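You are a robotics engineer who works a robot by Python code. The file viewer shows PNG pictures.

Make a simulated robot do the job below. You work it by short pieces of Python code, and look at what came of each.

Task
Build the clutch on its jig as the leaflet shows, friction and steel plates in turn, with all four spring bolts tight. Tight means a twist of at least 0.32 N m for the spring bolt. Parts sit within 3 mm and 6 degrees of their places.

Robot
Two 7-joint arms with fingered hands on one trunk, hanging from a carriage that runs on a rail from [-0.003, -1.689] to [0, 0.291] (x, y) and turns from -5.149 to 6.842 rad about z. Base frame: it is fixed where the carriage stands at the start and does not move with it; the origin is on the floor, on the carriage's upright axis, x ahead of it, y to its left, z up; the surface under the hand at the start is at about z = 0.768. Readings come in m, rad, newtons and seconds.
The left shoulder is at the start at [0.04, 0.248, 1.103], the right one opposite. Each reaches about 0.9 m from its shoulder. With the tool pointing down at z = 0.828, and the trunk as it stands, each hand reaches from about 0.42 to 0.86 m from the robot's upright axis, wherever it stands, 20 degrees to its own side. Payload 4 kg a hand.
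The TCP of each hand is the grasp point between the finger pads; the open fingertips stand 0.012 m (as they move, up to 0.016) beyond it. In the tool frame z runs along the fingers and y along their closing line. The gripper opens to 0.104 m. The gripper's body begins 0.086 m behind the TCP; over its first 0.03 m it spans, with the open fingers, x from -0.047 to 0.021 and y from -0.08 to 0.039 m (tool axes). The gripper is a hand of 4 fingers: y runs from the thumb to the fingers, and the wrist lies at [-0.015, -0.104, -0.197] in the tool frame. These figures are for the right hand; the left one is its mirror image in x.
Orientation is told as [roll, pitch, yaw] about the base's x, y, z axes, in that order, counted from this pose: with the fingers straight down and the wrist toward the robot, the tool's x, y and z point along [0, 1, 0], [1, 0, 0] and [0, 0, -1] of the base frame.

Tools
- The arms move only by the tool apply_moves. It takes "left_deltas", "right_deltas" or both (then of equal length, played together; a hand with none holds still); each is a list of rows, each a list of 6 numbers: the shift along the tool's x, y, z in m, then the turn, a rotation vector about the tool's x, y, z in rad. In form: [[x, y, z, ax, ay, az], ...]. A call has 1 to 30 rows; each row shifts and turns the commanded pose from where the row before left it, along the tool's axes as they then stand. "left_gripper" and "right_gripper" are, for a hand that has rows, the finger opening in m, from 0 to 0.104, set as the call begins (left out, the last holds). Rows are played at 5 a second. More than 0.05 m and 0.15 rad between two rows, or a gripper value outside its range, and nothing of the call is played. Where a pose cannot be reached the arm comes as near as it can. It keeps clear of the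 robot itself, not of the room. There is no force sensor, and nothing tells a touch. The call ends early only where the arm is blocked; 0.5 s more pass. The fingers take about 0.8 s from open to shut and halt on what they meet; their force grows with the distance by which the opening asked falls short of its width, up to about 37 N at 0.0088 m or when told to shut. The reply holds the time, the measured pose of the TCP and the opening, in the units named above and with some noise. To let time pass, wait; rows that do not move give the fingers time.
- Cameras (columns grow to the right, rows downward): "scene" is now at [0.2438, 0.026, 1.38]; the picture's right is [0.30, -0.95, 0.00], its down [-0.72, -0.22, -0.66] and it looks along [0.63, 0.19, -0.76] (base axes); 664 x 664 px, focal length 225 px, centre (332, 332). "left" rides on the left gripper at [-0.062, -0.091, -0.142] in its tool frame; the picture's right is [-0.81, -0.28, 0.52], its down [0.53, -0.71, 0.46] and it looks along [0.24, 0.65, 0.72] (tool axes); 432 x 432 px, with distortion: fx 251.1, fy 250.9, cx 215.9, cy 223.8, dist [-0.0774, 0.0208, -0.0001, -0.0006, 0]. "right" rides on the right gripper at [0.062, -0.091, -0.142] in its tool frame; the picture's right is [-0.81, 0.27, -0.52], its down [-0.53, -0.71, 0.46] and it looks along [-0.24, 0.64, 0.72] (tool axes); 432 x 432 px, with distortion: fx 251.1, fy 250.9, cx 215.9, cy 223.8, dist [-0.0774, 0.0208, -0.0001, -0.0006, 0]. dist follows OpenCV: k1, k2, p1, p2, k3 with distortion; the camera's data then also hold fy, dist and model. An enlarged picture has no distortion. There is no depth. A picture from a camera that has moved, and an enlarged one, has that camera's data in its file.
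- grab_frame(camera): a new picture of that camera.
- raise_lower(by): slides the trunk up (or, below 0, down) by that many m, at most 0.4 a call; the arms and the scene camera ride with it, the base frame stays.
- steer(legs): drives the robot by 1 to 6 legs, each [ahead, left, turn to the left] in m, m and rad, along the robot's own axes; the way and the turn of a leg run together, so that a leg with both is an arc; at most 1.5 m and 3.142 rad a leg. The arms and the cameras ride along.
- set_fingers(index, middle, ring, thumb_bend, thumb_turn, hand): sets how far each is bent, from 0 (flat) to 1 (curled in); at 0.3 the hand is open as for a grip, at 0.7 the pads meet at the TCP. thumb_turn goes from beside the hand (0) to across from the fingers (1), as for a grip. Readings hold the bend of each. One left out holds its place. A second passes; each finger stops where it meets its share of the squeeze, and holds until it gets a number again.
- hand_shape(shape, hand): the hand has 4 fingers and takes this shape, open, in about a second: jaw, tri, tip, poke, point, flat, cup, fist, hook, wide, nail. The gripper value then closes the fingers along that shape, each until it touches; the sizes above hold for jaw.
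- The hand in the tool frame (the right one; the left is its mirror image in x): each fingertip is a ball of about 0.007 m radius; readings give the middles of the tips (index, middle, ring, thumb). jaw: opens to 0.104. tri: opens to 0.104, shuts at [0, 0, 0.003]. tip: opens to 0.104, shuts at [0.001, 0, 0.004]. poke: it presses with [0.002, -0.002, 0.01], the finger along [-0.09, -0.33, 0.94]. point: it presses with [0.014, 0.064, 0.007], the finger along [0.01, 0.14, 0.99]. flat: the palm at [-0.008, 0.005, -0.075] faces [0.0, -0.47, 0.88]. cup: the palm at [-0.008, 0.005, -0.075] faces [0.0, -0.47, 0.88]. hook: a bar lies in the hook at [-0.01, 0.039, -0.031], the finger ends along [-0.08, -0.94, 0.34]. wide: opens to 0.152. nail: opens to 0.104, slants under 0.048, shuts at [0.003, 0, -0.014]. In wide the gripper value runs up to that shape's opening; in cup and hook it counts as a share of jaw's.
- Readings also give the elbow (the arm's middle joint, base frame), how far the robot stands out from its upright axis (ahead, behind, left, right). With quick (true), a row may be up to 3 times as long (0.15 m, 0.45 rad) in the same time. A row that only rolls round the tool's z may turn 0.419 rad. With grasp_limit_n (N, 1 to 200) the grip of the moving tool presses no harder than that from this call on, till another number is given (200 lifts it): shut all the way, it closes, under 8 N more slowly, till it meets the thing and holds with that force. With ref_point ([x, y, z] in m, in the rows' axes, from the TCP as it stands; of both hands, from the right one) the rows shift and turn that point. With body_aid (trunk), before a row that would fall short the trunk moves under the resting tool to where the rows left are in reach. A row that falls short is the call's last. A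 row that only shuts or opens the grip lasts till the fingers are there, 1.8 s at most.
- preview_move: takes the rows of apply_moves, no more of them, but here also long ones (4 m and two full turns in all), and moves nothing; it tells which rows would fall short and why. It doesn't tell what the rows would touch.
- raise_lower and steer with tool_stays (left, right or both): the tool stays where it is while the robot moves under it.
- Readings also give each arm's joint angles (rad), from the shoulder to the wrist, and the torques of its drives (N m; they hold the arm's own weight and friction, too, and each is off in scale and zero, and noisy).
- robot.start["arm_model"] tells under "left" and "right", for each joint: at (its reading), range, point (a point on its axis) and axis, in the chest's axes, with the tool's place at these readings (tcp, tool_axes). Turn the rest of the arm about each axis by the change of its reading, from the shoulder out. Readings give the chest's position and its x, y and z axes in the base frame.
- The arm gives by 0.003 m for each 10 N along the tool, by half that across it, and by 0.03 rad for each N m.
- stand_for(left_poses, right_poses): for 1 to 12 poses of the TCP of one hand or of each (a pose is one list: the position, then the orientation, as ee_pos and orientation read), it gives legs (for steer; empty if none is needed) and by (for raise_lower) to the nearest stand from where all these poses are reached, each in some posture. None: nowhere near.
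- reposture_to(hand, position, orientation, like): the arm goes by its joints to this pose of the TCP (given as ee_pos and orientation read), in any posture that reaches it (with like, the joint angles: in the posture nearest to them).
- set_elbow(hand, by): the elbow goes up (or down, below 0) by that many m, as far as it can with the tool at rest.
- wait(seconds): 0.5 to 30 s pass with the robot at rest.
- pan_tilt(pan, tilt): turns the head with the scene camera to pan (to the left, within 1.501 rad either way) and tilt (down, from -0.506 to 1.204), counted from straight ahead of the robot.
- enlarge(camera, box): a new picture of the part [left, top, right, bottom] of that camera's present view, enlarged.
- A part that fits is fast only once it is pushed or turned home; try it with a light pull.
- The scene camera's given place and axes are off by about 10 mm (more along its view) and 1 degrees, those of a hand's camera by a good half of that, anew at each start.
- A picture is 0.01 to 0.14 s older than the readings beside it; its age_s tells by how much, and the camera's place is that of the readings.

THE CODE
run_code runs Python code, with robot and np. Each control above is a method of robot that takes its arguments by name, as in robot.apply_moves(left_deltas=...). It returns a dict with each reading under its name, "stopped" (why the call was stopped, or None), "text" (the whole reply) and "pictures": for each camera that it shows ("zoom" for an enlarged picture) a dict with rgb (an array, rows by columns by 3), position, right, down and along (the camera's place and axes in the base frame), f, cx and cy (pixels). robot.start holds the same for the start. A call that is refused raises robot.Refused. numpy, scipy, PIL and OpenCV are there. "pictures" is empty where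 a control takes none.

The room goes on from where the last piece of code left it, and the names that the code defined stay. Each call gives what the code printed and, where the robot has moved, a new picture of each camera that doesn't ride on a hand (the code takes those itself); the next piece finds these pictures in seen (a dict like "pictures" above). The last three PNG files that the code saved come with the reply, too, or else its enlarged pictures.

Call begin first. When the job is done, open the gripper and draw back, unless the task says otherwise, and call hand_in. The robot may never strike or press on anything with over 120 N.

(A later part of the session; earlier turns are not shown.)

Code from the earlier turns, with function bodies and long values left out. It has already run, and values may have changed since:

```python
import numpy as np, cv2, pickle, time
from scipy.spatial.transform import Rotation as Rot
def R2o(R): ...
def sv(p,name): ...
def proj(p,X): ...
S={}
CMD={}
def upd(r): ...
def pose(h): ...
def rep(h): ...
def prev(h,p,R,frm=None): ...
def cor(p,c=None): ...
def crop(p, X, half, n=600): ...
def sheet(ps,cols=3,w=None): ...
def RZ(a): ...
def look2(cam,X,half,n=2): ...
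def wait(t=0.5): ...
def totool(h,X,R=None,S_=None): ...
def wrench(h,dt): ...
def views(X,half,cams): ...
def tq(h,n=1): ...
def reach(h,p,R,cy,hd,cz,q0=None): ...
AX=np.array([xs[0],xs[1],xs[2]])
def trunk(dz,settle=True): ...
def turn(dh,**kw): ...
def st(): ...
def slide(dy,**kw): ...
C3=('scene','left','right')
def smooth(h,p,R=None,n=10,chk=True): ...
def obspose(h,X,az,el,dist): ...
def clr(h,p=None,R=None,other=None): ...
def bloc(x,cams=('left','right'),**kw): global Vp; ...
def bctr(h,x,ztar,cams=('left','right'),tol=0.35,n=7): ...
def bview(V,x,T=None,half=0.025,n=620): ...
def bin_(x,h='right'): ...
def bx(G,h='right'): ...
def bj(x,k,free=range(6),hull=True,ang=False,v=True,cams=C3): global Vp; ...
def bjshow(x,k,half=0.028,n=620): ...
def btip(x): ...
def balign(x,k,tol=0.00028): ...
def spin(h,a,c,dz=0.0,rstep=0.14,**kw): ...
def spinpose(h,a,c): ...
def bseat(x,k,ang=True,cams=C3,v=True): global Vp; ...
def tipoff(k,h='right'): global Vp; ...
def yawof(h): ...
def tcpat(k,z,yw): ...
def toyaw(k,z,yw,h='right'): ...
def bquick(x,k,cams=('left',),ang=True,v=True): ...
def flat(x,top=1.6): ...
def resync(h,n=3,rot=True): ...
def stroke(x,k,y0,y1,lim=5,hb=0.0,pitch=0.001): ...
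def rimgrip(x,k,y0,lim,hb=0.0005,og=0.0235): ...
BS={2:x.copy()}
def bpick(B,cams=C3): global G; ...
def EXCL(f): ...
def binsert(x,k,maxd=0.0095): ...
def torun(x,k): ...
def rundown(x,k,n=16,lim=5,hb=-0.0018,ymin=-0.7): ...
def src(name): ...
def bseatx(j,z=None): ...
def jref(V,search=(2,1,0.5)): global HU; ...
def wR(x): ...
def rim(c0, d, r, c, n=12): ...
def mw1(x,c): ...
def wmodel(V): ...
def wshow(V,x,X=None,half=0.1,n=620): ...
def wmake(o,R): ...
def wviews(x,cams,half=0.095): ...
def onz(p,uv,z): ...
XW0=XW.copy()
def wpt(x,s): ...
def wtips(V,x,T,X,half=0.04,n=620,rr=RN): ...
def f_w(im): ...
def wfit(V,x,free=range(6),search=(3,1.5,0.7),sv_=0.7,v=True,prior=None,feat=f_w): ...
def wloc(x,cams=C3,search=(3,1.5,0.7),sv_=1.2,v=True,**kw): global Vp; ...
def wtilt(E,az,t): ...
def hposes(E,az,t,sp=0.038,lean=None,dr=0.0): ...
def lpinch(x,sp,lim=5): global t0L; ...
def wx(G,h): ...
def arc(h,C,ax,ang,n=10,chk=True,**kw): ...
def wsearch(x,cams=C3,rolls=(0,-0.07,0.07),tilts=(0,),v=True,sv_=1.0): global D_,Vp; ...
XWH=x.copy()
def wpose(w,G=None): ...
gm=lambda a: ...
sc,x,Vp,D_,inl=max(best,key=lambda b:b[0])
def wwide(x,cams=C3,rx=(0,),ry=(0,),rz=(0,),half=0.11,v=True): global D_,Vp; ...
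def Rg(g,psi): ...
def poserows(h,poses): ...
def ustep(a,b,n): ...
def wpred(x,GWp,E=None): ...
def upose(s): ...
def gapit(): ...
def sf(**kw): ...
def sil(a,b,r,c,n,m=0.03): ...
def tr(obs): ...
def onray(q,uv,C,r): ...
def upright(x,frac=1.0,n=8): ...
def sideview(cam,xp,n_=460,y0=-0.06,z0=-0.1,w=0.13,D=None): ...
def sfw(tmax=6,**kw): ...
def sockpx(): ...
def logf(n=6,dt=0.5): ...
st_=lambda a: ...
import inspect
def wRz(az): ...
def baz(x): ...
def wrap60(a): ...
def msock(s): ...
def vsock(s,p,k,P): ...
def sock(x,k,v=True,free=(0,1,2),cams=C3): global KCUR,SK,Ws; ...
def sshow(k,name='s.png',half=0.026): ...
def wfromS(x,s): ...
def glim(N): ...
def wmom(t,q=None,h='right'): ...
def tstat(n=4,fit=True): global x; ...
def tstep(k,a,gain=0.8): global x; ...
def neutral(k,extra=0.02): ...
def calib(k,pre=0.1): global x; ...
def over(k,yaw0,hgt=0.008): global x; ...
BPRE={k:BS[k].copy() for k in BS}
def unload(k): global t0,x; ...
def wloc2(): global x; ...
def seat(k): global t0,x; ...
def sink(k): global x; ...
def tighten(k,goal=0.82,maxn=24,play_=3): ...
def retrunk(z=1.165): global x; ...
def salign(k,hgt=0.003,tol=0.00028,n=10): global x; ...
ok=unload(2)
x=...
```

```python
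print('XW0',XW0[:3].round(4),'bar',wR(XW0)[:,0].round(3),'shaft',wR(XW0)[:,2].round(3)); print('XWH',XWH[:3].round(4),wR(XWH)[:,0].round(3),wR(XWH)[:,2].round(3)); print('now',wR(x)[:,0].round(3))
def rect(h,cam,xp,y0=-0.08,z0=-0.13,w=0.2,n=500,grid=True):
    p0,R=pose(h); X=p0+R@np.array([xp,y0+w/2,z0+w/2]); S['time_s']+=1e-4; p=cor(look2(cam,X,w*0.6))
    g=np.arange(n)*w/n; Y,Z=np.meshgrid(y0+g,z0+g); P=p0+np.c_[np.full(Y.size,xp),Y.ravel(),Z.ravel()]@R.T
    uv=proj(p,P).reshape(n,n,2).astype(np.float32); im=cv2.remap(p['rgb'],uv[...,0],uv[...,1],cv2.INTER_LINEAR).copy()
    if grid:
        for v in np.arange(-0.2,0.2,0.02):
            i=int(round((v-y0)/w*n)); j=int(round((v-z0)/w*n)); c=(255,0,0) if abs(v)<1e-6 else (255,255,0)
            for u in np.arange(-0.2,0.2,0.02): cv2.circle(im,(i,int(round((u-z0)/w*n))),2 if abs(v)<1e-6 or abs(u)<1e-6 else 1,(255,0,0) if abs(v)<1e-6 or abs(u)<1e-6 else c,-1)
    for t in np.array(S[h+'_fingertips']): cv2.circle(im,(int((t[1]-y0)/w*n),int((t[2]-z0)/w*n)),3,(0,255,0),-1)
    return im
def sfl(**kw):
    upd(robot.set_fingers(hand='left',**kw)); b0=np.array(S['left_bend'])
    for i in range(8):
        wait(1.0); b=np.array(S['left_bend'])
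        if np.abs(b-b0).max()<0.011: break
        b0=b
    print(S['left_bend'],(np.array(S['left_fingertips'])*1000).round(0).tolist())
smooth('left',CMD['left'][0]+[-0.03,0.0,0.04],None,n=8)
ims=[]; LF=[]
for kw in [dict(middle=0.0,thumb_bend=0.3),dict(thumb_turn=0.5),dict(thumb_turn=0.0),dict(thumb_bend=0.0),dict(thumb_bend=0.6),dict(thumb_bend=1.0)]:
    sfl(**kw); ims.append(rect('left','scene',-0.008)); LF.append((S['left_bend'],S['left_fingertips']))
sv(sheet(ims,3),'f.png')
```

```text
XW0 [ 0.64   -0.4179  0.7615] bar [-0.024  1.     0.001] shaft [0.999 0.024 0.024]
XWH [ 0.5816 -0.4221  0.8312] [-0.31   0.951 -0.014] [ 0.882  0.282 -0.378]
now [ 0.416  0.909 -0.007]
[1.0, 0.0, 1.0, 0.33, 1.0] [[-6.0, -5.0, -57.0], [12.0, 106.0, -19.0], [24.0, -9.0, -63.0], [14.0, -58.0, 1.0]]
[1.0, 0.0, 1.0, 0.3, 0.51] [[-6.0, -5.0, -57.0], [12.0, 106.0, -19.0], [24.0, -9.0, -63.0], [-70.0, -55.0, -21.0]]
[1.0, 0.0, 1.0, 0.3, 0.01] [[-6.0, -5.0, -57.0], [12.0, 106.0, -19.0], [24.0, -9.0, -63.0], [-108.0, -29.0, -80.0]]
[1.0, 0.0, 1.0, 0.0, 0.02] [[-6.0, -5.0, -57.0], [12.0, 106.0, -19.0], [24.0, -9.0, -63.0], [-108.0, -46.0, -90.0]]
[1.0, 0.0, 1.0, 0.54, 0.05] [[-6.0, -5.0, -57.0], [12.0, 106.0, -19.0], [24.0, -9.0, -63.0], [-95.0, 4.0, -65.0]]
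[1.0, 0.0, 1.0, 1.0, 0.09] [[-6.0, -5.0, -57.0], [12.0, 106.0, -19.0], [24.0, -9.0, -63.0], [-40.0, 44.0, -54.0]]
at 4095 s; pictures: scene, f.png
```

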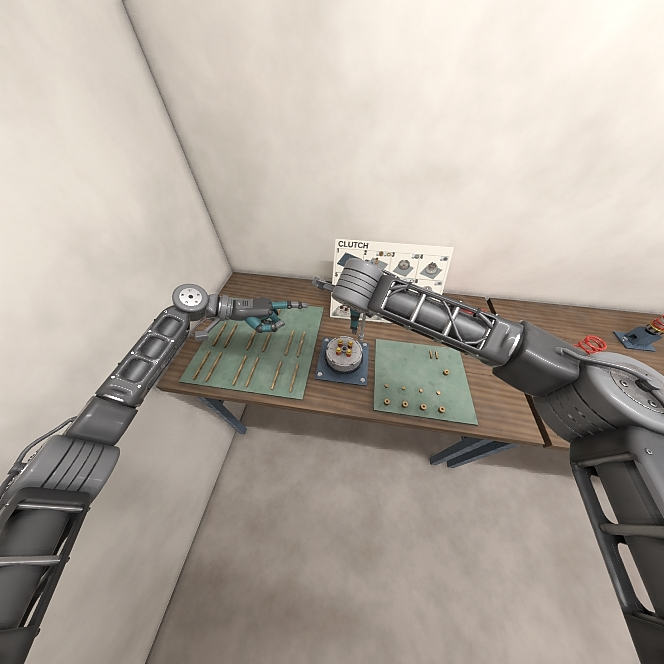

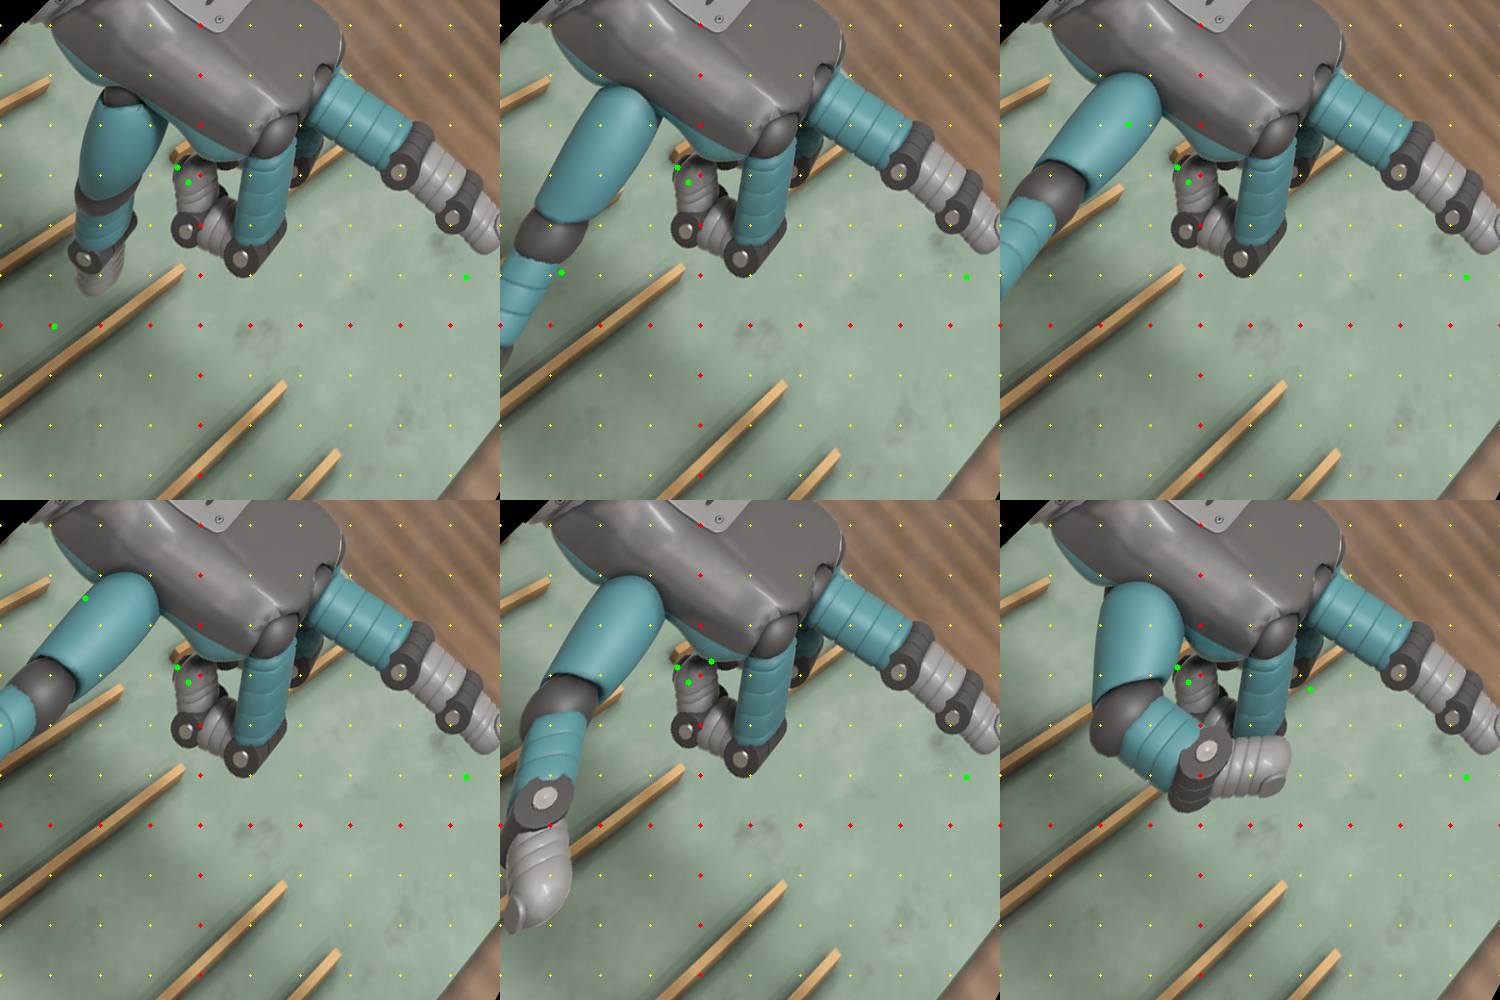

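```python
sfl(thumb_bend=0.15)
ims=[]; LF=[]
for b_ in [0.95,0.9,0.85,0.8,0.75,0.7,0.65,0.55]:
    sfl(index=b_,ring=b_); ims.append(rect('left','scene',-0.016,y0=-0.05,z0=-0.10,w=0.12,n=480)); LF.append((S['left_bend'],S['left_fingertips']))
sv(sheet(ims,4),'f.png')
```

```text
[1.0, 0.0, 1.0, 0.15, 0.04] [[-6.0, -5.0, -57.0], [12.0, 106.0, -19.0], [24.0, -9.0, -63.0], [-108.0, -40.0, -86.0]]
[0.95, 0.0, 0.95, 0.15, 0.04] [[-5.0, -12.0, -49.0], [12.0, 106.0, -19.0], [25.0, -14.0, -54.0], [-108.0, -40.0, -86.0]]
[0.9, 0.0, 0.9, 0.15, 0.04] [[-4.0, -16.0, -40.0], [12.0, 106.0, -19.0], [23.0, -17.0, -44.0], [-108.0, -40.0, -86.0]]
[0.85, 0.0, 0.85, 0.15, 0.04] [[-5.0, -16.0, -26.0], [12.0, 106.0, -19.0], [24.0, -15.0, -33.0], [-108.0, -40.0, -86.0]]
[0.8, 0.0, 0.8, 0.15, 0.04] [[-5.0, -12.0, -14.0], [12.0, 106.0, -19.0], [25.0, -11.0, -20.0], [-108.0, -40.0, -86.0]]
[0.75, 0.0, 0.75, 0.15, 0.04] [[-5.0, -4.0, -4.0], [12.0, 106.0, -19.0], [26.0, -3.0, -8.0], [-108.0, -40.0, -86.0]]
[0.69, 0.0, 0.7, 0.15, 0.04] [[-5.0, 7.0, 4.0], [12.0, 106.0, -19.0], [28.0, 8.0, -0.0], [-108.0, -40.0, -86.0]]
[0.65, 0.0, 0.65, 0.15, 0.04] [[-5.0, 13.0, 5.0], [12.0, 106.0, -19.0], [28.0, 14.0, -0.0], [-108.0, -40.0, -86.0]]
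[0.55, 0.0, 0.55, 0.15, 0.04] [[-6.0, 27.0, 4.0], [12.0, 106.0, -19.0], [28.0, 27.0, 0.0], [-108.0, -40.0, -86.0]]
at 4114 s; pictures: scene, f.png
```

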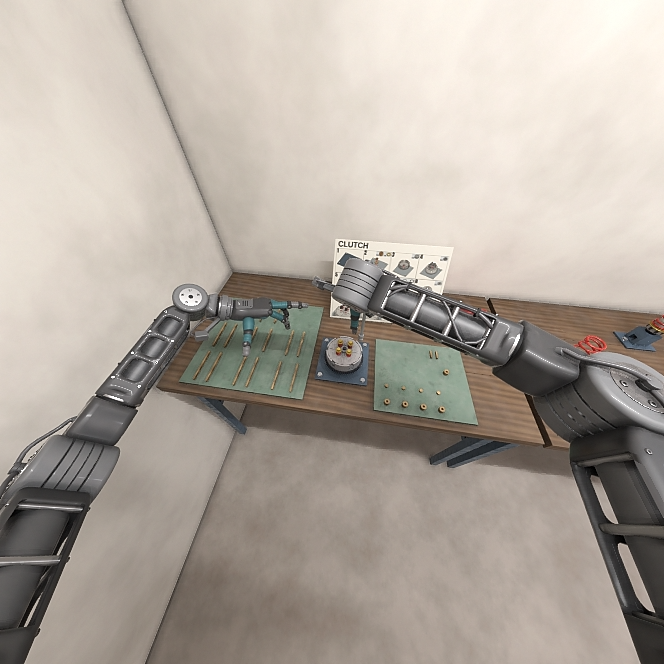

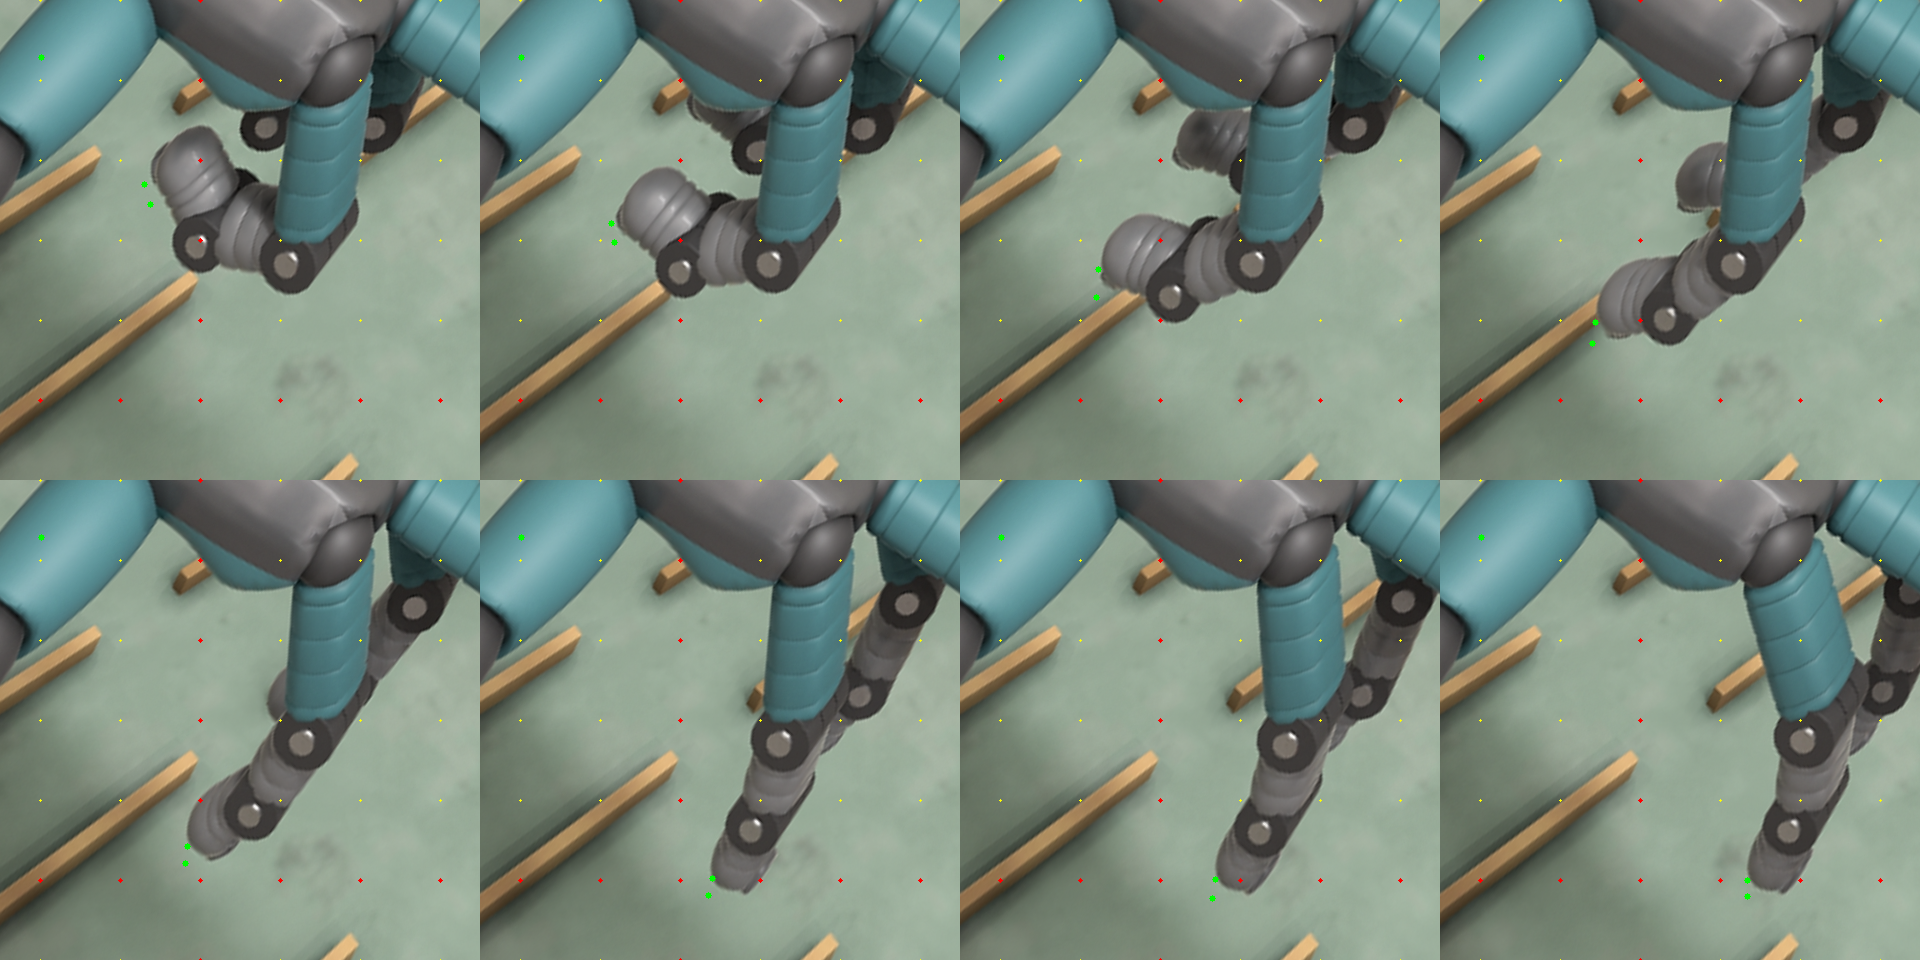

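```python
sfl(index=1.0,ring=1.0,middle=0.5,thumb_bend=0.3,thumb_turn=1.0); sfl(thumb_bend=0.5)
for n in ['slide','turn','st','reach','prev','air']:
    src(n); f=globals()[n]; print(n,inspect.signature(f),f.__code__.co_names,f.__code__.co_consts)
st(); print(clr('left'),clr('right'),S['left_elbow'],S['right_elbow']); x=wloc(x); print(wpt(x,0.142))
```

```text
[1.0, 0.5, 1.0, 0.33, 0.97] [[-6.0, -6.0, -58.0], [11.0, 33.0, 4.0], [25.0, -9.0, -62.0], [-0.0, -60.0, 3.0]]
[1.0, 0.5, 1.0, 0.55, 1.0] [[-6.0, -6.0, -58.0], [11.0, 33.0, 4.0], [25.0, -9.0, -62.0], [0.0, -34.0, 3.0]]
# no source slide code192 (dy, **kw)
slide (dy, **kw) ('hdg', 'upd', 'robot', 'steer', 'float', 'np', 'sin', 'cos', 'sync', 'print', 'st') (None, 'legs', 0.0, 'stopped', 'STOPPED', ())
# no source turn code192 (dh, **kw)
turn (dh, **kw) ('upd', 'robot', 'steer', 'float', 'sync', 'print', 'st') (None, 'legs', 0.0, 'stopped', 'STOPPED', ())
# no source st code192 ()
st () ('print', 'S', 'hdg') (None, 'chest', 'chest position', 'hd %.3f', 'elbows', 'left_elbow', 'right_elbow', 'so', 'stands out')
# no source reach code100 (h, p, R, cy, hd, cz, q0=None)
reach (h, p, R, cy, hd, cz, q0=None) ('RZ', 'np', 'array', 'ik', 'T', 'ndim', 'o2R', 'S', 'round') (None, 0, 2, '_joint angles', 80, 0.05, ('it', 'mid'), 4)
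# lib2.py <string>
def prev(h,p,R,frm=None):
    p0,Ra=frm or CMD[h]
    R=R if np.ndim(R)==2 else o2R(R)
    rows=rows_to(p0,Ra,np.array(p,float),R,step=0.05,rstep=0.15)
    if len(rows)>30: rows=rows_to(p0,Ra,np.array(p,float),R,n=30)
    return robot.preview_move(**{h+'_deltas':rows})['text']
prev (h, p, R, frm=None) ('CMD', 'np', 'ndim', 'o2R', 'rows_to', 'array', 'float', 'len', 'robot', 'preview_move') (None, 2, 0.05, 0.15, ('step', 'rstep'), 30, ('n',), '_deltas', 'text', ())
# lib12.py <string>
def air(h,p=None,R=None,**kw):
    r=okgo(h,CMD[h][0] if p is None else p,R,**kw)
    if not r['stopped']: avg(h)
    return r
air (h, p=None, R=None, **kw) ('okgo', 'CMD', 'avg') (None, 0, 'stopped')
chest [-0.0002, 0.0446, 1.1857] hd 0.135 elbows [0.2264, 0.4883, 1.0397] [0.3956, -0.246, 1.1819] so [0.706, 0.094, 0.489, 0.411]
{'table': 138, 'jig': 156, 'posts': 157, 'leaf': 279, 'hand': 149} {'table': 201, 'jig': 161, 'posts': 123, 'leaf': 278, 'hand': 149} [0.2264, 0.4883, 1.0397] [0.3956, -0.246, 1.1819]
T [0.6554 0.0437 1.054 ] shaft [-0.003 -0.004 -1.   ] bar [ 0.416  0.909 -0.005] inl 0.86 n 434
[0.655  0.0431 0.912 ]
at 4120 s; pictures: scene, 18060_zoom.png, 18061_zoom.png, 18062_zoom.png
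```

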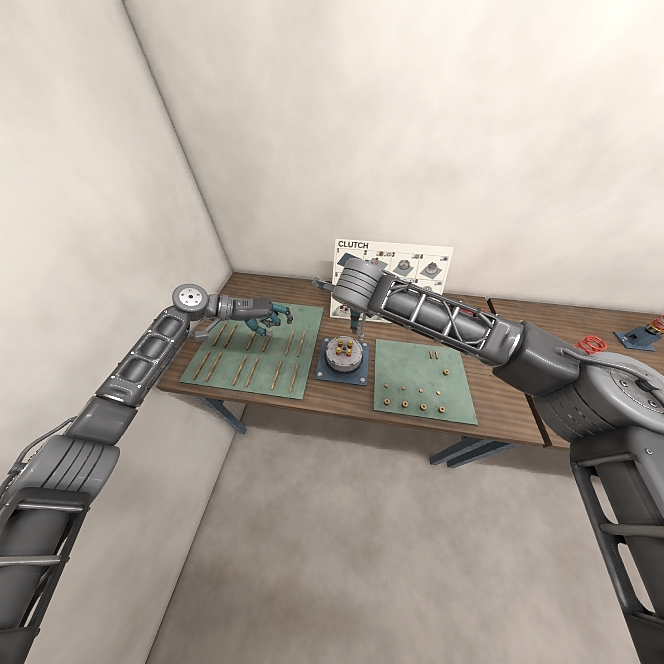

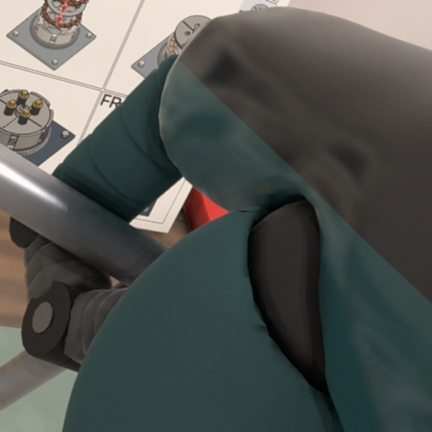

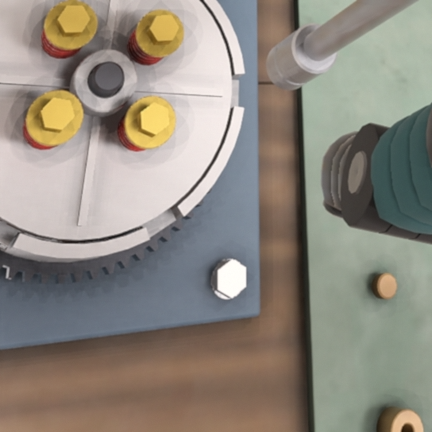

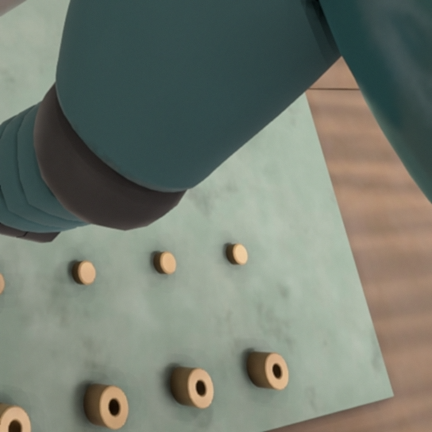

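```python
RLV=RZ(np.pi/2-baz(x))@CMD['right'][1]; print(R2o(RLV)); GT=totool('right',x[:3],wR(x))[0]; print(GT)
AZ=0.024
def RY(a): return Rot.from_rotvec([0,a,0]).as_matrix()
def laypose(phi,P,G=None,dz=0.0,th=None,L=0.141):
    G=GT if G is None else G; th=np.clip((phi-0.25)/(1.47-0.25),0,1)*np.radians(27) if th is None else th
    E=0.008*np.array([np.cos(phi),0,np.sin(phi)]); T=np.array(P)+RZ(AZ)@(E+L*np.array([-np.sin(phi),0,np.cos(phi)]))+[0,0,dz]
    R=RZ(AZ)@RY(-th)@RLV; return T-R@G,R,T
PP=np.array([0.77,-0.415,0.760])
for cy,hd,cz in [(-0.30,0.135,1.15),(-0.38,0.135,1.15),(-0.45,0.135,1.15),(-0.30,0.0,1.15),(-0.38,0.0,1.15),(-0.38,0.0,1.08),(-0.38,0.135,1.08)]:
    print(cy,hd,cz)
    for phi in (0,0.7,1.47):
        p,R,T=laypose(phi,PP); print('  ',p.round(3),reach('right',p,R,cy,hd,cz))
    p,R=obspose('left',[0.66,-0.418,0.79],-1.35,np.radians(18),0.36); print('   L',p.round(3),reach('left',p,R,cy,hd,cz))
```

```text
[0.0651 0.0124 0.0036]
[-0.0043  0.0105 -0.0492]
-0.3 0.135 1.15
   [ 0.767 -0.408  0.852] (array([ 1.32,  0.53, -1.41,  1.09,  0.96, -0.98,  0.82]), np.float64(0.0))
   [ 0.683 -0.41   0.823] (array([ 1.21,  0.78, -1.49,  1.63,  0.56, -0.98,  1.28]), np.float64(0.0))
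   [ 0.643 -0.411  0.734] (array([ 0.95,  0.8 , -1.57,  1.69, -0.19, -0.95,  1.78]), np.float64(0.0))
   L [ 0.678 -0.215  0.821] (array([ 1.13, -0.03, -0.5 ,  0.28,  1.63, -1.27, -1.65]), np.float64(0.0001))
-0.38 0.135 1.15
   [ 0.767 -0.408  0.852] (array([ 1.33,  0.33, -1.42,  0.96,  0.91, -1.01,  0.89]), np.float64(0.0))
   [ 0.683 -0.41   0.823] (array([ 1.23,  0.58, -1.51,  1.53,  0.52, -1.06,  1.34]), np.float64(0.0))
   [ 0.643 -0.411  0.734] (array([ 0.98,  0.6 , -1.59,  1.6 , -0.16, -1.06,  1.76]), np.float64(0.0))
   L [ 0.678 -0.215  0.821] (array([ 1.12,  0.09, -0.46,  0.31,  1.63, -1.37, -1.68]), np.float64(0.0071))
-0.45 0.135 1.15
   [ 0.767 -0.408  0.852] (array([ 1.35,  0.12, -1.41,  0.75,  0.89, -1.01,  0.89]), np.float64(0.0))
   [ 0.683 -0.41   0.823] (array([ 1.25,  0.39, -1.52,  1.39,  0.51, -1.11,  1.38]), np.float64(0.0))
   [ 0.643 -0.411  0.734] (array([ 1.  ,  0.4 , -1.61,  1.47, -0.13, -1.12,  1.76]), np.float64(0.0))
   L [ 0.678 -0.215  0.821] (array([ 1.06,  0.24, -0.53,  0.46,  1.73, -1.44, -1.64]), np.float64(0.0222))
-0.3 0.0 1.15
   [ 0.767 -0.408  0.852] (array([ 1.34,  0.26, -1.4 ,  0.83,  1.  , -0.94,  0.68]), np.float64(0.0))
   [ 0.683 -0.41   0.823] (array([ 1.23,  0.57, -1.5 ,  1.48,  0.59, -0.94,  1.19]), np.float64(0.0))
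   [ 0.643 -0.411  0.734] (array([ 0.97,  0.62, -1.56,  1.57, -0.17, -0.88,  1.69]), np.float64(0.0))
   L [ 0.678 -0.215  0.821] (array([ 0.92,  0.3 , -0.66,  0.8 ,  1.8 , -1.16, -1.41]), np.float64(0.0))
-0.38 0.0 1.15
   [ 0.767 -0.408  0.852] (array([ 1.35,  0.03, -1.39,  0.64,  0.96, -0.94,  0.71]), np.float64(0.0))
   [ 0.683 -0.41   0.823] (array([ 1.25,  0.38, -1.52,  1.37,  0.55, -1.01,  1.26]), np.float64(0.0))
   [ 0.643 -0.411  0.734] (array([ 0.99,  0.42, -1.59,  1.47, -0.15, -0.98,  1.69]), np.float64(0.0))
   L [ 0.678 -0.215  0.821] (array([ 0.93,  0.39, -0.6 ,  0.73,  1.85, -1.28, -1.51]), np.float64(0.0))
-0.38 0.0 1.08
   [ 0.767 -0.408  0.852] (array([ 1.45,  0.07, -1.37,  0.72,  1.  , -1.06,  0.71]), np.float64(0.0))
   [ 0.683 -0.41   0.823] (array([ 1.35,  0.4 , -1.49,  1.44,  0.66, -1.11,  1.21]), np.float64(0.0))
   [ 0.643 -0.411  0.734] (array([ 1.11,  0.48, -1.59,  1.62, -0.  , -1.07,  1.61]), np.float64(0.0))
   L [ 0.678 -0.215  0.821] (array([ 0.97,  0.46, -0.62,  0.9 ,  1.86, -1.29, -1.33]), np.float64(0.0))
-0.38 0.135 1.08
   [ 0.767 -0.408  0.852] (array([ 1.43,  0.36, -1.39,  1.02,  0.97, -1.12,  0.86]), np.float64(0.0))
   [ 0.683 -0.41   0.823] (array([ 1.34,  0.61, -1.48,  1.6 ,  0.64, -1.16,  1.28]), np.float64(0.0))
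   [ 0.643 -0.411  0.734] (array([ 1.1 ,  0.66, -1.59,  1.75, -0.02, -1.14,  1.68]), np.float64(0.0))
   L [ 0.678 -0.215  0.821] (array([ 1.14,  0.2 , -0.67,  0.55,  1.82, -1.35, -1.47]), np.float64(0.0))
at 4120 s; pictures: none, as the robot has not moved
```

```python
G=totool('right',x[:3],wR(x))
slide(-0.34); turn(-0.10); wait(1.5); resync('left'); resync('right')
x=wx(G,'right'); x=wloc(x,search=(6,3,1.5,0.7)); print(wpt(x,0.142)); rep('left'); rep('right')
```

```text
chest [-0.0012, -0.2958, 1.1846] hd 0.138 elbows [0.2267, 0.1493, 1.0411] [0.3943, -0.5883, 1.183] so [0.705, 0.094, 0.488, 0.411]
chest [-0.0011, -0.2956, 1.1846] hd 0.038 elbows [0.2675, 0.123, 1.0392] [0.3675, -0.6222, 1.1802] so [0.705, 0.094, 0.488, 0.411]
T [ 0.6504 -0.36    1.0531] shaft [ 0.001 -0.009 -1.   ] bar [ 0.491  0.871 -0.007] inl 0.81 n 414
[ 0.6506 -0.3613  0.9111]
left p [ 0.6462 -0.1197  0.9489] o [-0.001 -0.471 -1.298] err mm [ 0.  -0.1  0. ] rad [-0. -0.  0.] gap 0.0522
right p [ 0.6462 -0.3464  1.0045] o [ 0.063  0.014 -0.52 ] err mm [0. 0. 0.] rad [ 0. -0.  0.] gap 0.0487
at 4136 s; pictures: scene, 18085_zoom.png, 18086_zoom.png, 18087_zoom.png
```

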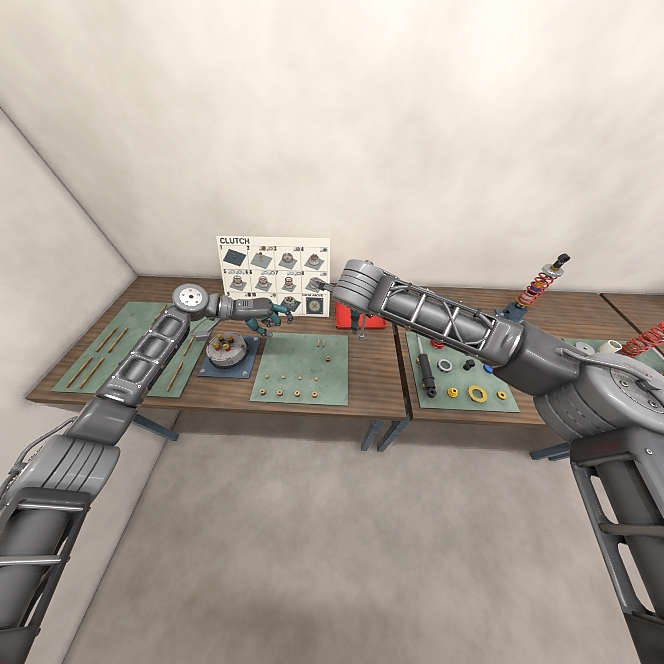

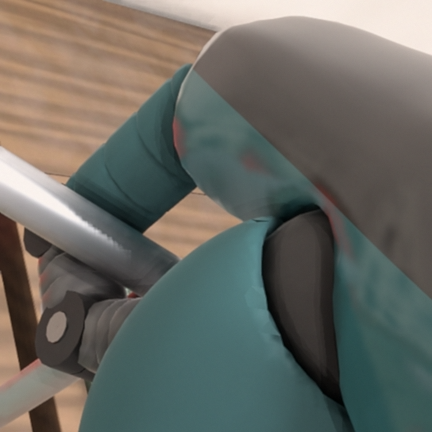

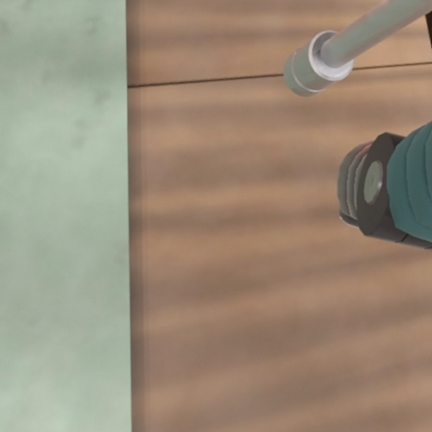

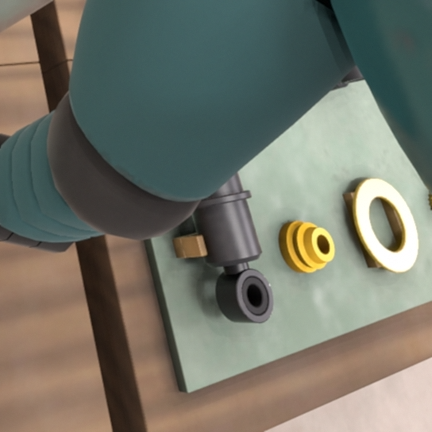

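```python
p,R,T=laypose(0,PP,dz=0.12); smooth('right',p,R,n=16)
trunk(-0.05); x=wmake(T+[0,0,-0.05],wRz(np.pi/2+AZ))
OLW=obspose('left',[0.69,-0.418,0.80],-1.4,np.radians(18),0.38); print(OLW[0],clr('left',*OLW))
smooth('left',OLW[0],OLW[1],n=12); wait(1.0)
x=wloc(x,search=(6,3,1.5,0.7)); print(wpt(x,0.142)); st()
def topv(cam,c,half,z=0.76,n=620):
    S['time_s']+=1e-4; p=cor(look2(cam,[c[0],c[1],z],half*1.1)); g=(np.arange(n)/n-0.5)*2*half; U,V_=np.meshgrid(g,g)
    P=np.c_[c[0]-V_.ravel(),c[1]-U.ravel(),np.full(U.size,z)]; uv=proj(p,P).reshape(n,n,2).astype(np.float32); im=cv2.remap(p['rgb'],uv[...,0],uv[...,1],cv2.INTER_LINEAR).copy()
    px=lambda q:(int((c[1]-q[1])/2/half*n+n/2),int((c[0]-q[0])/2/half*n+n/2))
    for gx in np.arange(0.5,0.95,0.05):
        for gy in np.arange(-0.6,-0.2,0.05): cv2.circle(im,px((gx,gy)),2,(255,255,0),-1)
    u=wR(XW0)[:,0]*0.06; cv2.line(im,px(XW0[:3]-u),px(XW0[:3]+u),(0,255,0),1); cv2.line(im,px(XW0[:3]),px(wpt(XW0,0.142)),(0,255,0),1)
    return im
sv(sheet([topv(c,[0.70,-0.42],0.16) for c in C3],3),'t.png')
```

```text
[ 0.7149 -0.1976  0.8373] {'table': 24, 'jig': 83, 'posts': 64, 'leaf': 155, 'hand': 172}
Traceback (most recent call last):
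  File "code395", line 4, in <module>
    smooth('left',OLW[0],OLW[1],n=12); wait(1.0)
    ~~~~~~^^^^^^^^^^^^^^^^^^^^^^^^^^^
RuntimeError: left hand would fall short: row 3 (row 3: the arm is stretched; short by 0.017 m and 0.017 rad; the last pose is in reach with the trunk moved by -0.1 m; with body_aid the robot looks for a place from which the rows are in reach)
left fingertips at the last pose, as now bent (base frame): [[0.704, -0.166, 0.886], [0.731, -0.226, 0.85], [0.733, -0.156, 0.889], [0.71, -0.17, 0.819]]
at 4141 s; pictures: scene
```

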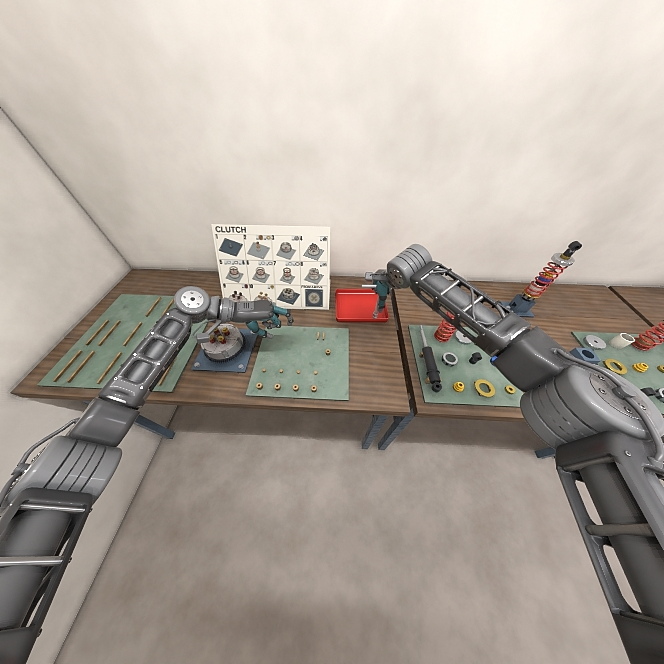

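```python
print(clr('left'),CMD['left'][0])
for az,el,d in [(-1.2,20,0.36),(-1.15,22,0.36),(-1.1,22,0.34),(-1.25,22,0.33),(-1.3,22,0.36)]:
    o=obspose('left',[0.67,-0.418,0.80],az,np.radians(el),d); print(az,el,d,o[0].round(3),clr('left',*o,other=laypose(1.47,PP)[:2]),prev('left',*o)[:40])
```

```text
{'table': 86, 'jig': 108, 'posts': 101, 'leaf': 245, 'hand': 203} [ 0.6462 -0.1196  0.8989]
-1.2 20 0.36 [ 0.658 -0.216  0.838] {'table': 25, 'jig': 103, 'posts': 95, 'leaf': 206, 'hand': 155} every row is in reach
left fingertips at
-1.15 22 0.36 [ 0.648 -0.218  0.845] {'table': 32, 'jig': 122, 'posts': 115, 'leaf': 217, 'hand': 152} every row is in reach
left fingertips at
-1.1 22 0.34 [ 0.647 -0.236  0.837] {'table': 25, 'jig': 130, 'posts': 128, 'leaf': 214, 'hand': 133} every row is in reach
left fingertips at
-1.25 22 0.33 [ 0.677 -0.243  0.833] {'table': 21, 'jig': 115, 'posts': 110, 'leaf': 188, 'hand': 132} every row is in reach
left fingertips at
-1.3 22 0.36 [ 0.679 -0.217  0.845] {'table': 32, 'jig': 111, 'posts': 97, 'leaf': 192, 'hand': 160} every row is in reach
left fingertips at
at 4142 s; pictures: scene
```

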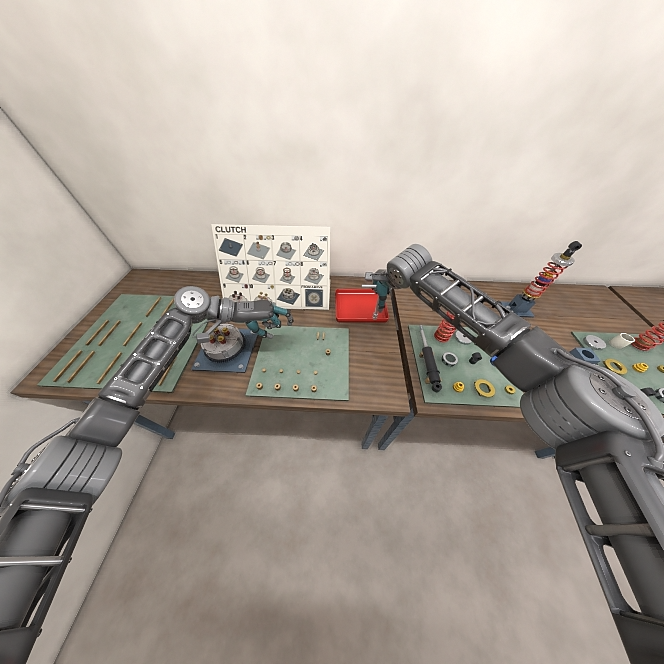

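```python
OLW=obspose('left',[0.67,-0.418,0.80],-1.3,np.radians(22),0.36)
smooth('left',OLW[0]+[0,0,0.03],OLW[1],n=12); smooth('left',OLW[0],OLW[1],n=6); wait(1.0)
x=wloc(x,search=(6,3,1.5,0.7)); print(wpt(x,0.142)); st()
def topv(cam,c,half,z=0.76,n=620):
    S['time_s']+=1e-4; p=cor(look2(cam,[c[0],c[1],z],half*1.1)); g=(np.arange(n)/n-0.5)*2*half; U,V_=np.meshgrid(g,g)
    P=np.c_[c[0]-V_.ravel(),c[1]-U.ravel(),np.full(U.size,z)]; uv=proj(p,P).reshape(n,n,2).astype(np.float32); im=cv2.remap(p['rgb'],uv[...,0],uv[...,1],cv2.INTER_LINEAR).copy()
    px=lambda q:(int((c[1]-q[1])/2/half*n+n/2),int((c[0]-q[0])/2/half*n+n/2))
    for gx in np.arange(0.5,0.95,0.05):
        for gy in np.arange(-0.6,-0.2,0.05): cv2.circle(im,px((gx,gy)),2,(255,255,0),-1)
    u=wR(XW0)[:,0]*0.06; cv2.line(im,px(XW0[:3]-u),px(XW0[:3]+u),(0,255,0),1); cv2.line(im,px(XW0[:3]),px(wpt(XW0,0.142)),(0,255,0),1)
    return im
sv(sheet([topv(c,[0.70,-0.42],0.16) for c in C3],3),'t.png'); sv(wshow(Vp,x),'w.png')
```

```text
T [ 0.7772 -0.4176  0.9706] shaft [ 0.001 -0.011 -1.   ] bar [-0.018  1.    -0.011] inl 0.77 n 456
[ 0.7773 -0.4191  0.8286]
chest [0.0001, -0.2965, 1.1396] hd 0.038 elbows [0.3024, 0.0477, 0.989] [0.3637, -0.6205, 1.1112] so [0.837, 0.094, 0.41, 0.414]
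at 4148 s; pictures: scene, t.png, w.png
```

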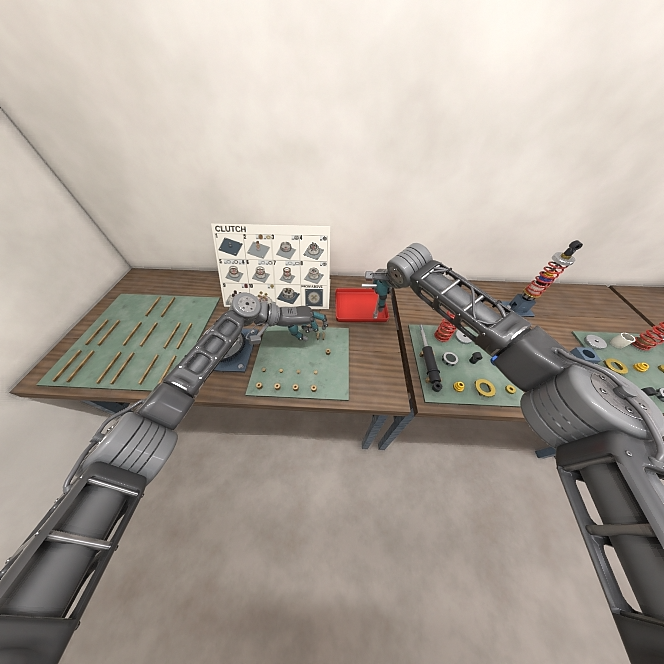

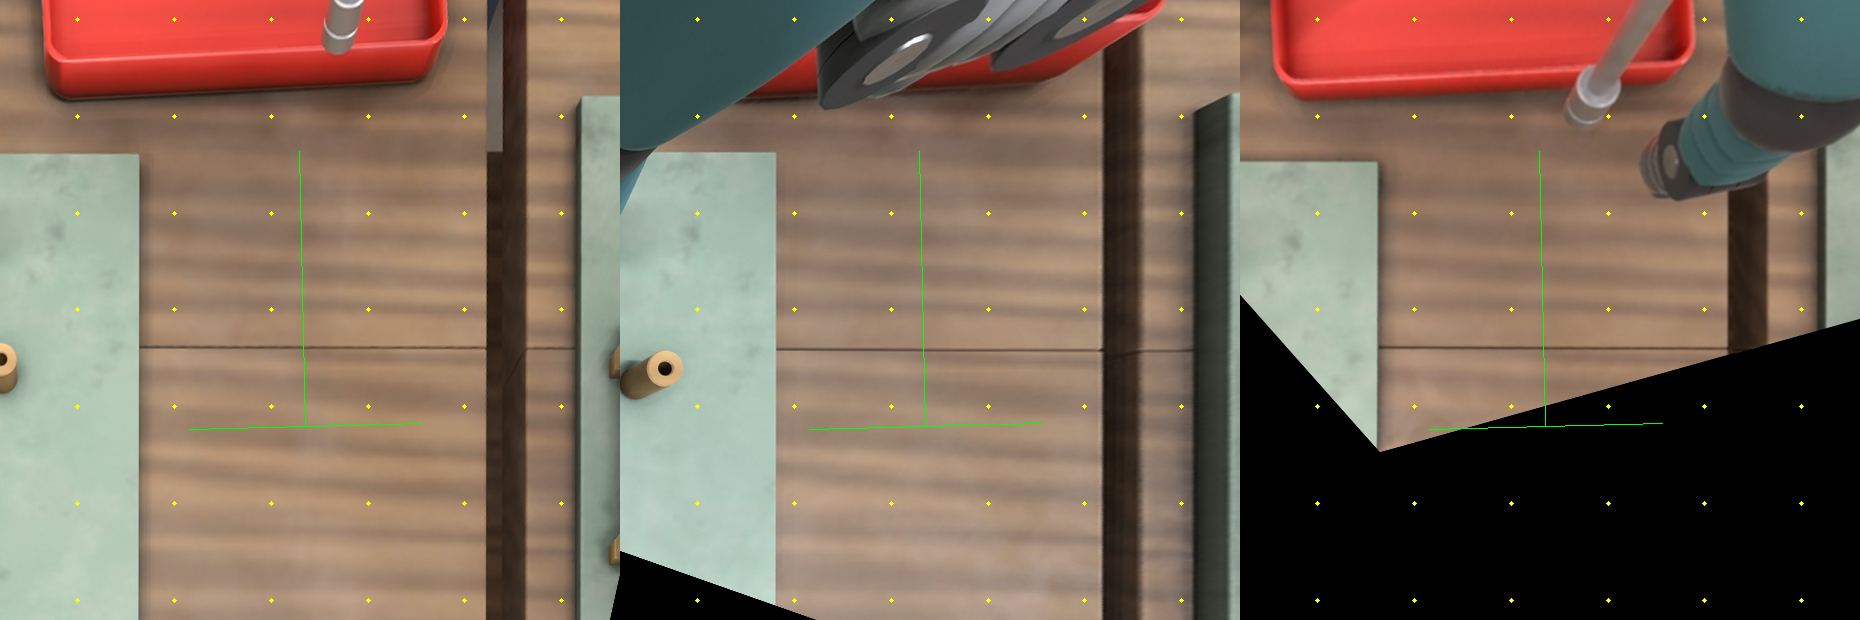

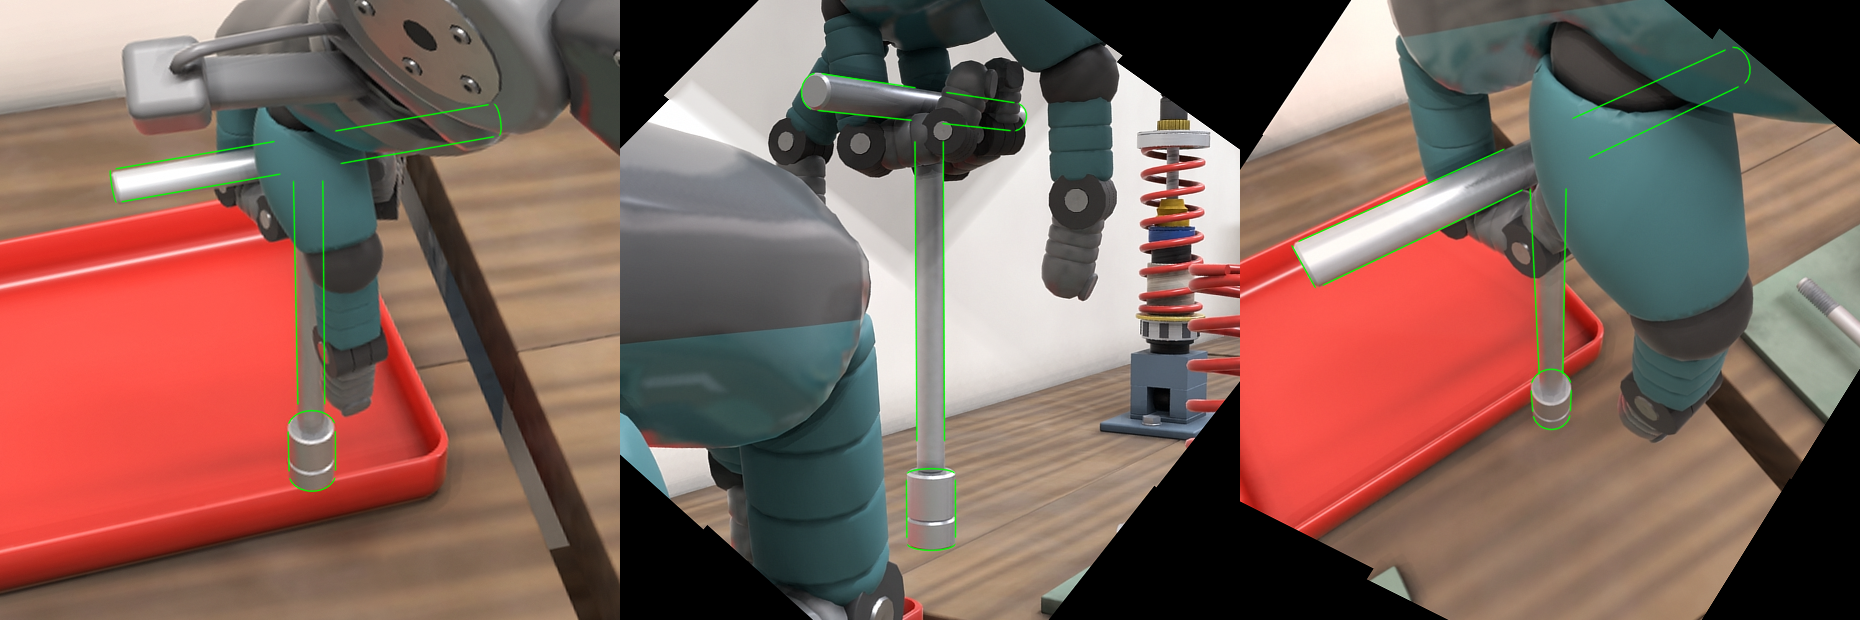

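```python
PP=np.array([0.775,-0.415,0.760]); GT=totool('right',x[:3],wR(x))[0]; print(GT)
def wst(pred=None,name='w.png'):
    global x
    x=wloc(x if pred is None else pred,v=False,search=(8,4,1.5,0.7)); a,B=totool('right',x[:3],wR(x)); d=wR(x)[:,2]
    print('T',x[:3].round(4),'E',wpt(x,0.142).round(4),'phi %.1f az %.1f bar'%(np.degrees(np.arccos(-d[2])),np.degrees(np.arctan2(d[1],d[0]))),wR(x)[:,0].round(3),'inl %.2f n %d'%(wfit.inl,wfit.n),'Ttool',(a*1000).round(1),S['right_bend'])
    if name: sv(wshow(Vp,x),name)
p,R,T=laypose(0,PP,dz=0.005); smooth('right',p,R,n=14); wait(2.0); t0=tq('right',4); wst(wmake(T,wRz(np.pi/2+AZ)),None)
p,R,T=laypose(0,PP,dz=-0.002); smooth('right',p,R,n=6); wait(1.0); wst(wmake(T+[0,0,0.002],wRz(np.pi/2+AZ)),None); print(wrench('right',tq('right',4)-t0).round(2))
glim(5); sfw(middle=0.0,thumb_bend=0.2); wst(name=None); sfw(thumb_turn=0.0); wst()
```

```text
[-0.006   0.0093 -0.0497]
T [ 0.7822 -0.414   0.9056] E [ 0.7842 -0.4177  0.7637] phi 1.7 az -62.0 bar [-0.026  0.999 -0.027] inl 0.65 n 384 Ttool [ -5.   10.8 -49.2] [0.97, 0.35, 0.97, 0.48, 1.0]
T [ 0.7819 -0.4147  0.9007] E [ 0.784  -0.4165  0.7587] phi 1.1 az -40.9 bar [-0.017  1.    -0.013] inl 0.68 n 399 Ttool [ -5.1   9.2 -50.6] [0.97, 0.35, 0.98, 0.48, 1.0]
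[0.91 0.15 0.84 0.   0.01 0.04]
{'middle': 0.0, 'thumb_bend': 0.2} [0.97, 0.03, 0.98, 0.26, 1.0] idx [  1.6 -10.3 -53.9] ring [-20.7  -8.5 -59.2] th [-16.8 -63.9  -3.4]
T [ 0.7815 -0.415   0.9006] E [ 0.7834 -0.4164  0.7586] phi 1.0 az -37.0 bar [-0.009  1.    -0.01 ] inl 0.67 n 385 Ttool [ -5.4   8.7 -50.5] [0.97, 0.03, 0.98, 0.26, 1.0]
{'thumb_turn': 0.0} [0.97, 0.03, 0.98, 0.26, 0.77] idx [  1.6 -10.3 -53.9] ring [-20.7  -8.5 -59.2] th [ 34.6 -68.4  -6.2]
T [ 0.7832 -0.4151  0.8994] E [ 0.785  -0.4167  0.7574] phi 1.0 az -41.9 bar [-0.016  1.    -0.012] inl 0.64 n 323 Ttool [ -5.6  10.5 -49.3] [0.97, 0.03, 0.98, 0.26, 0.77]
at 4173 s; pictures: scene, w.png
```

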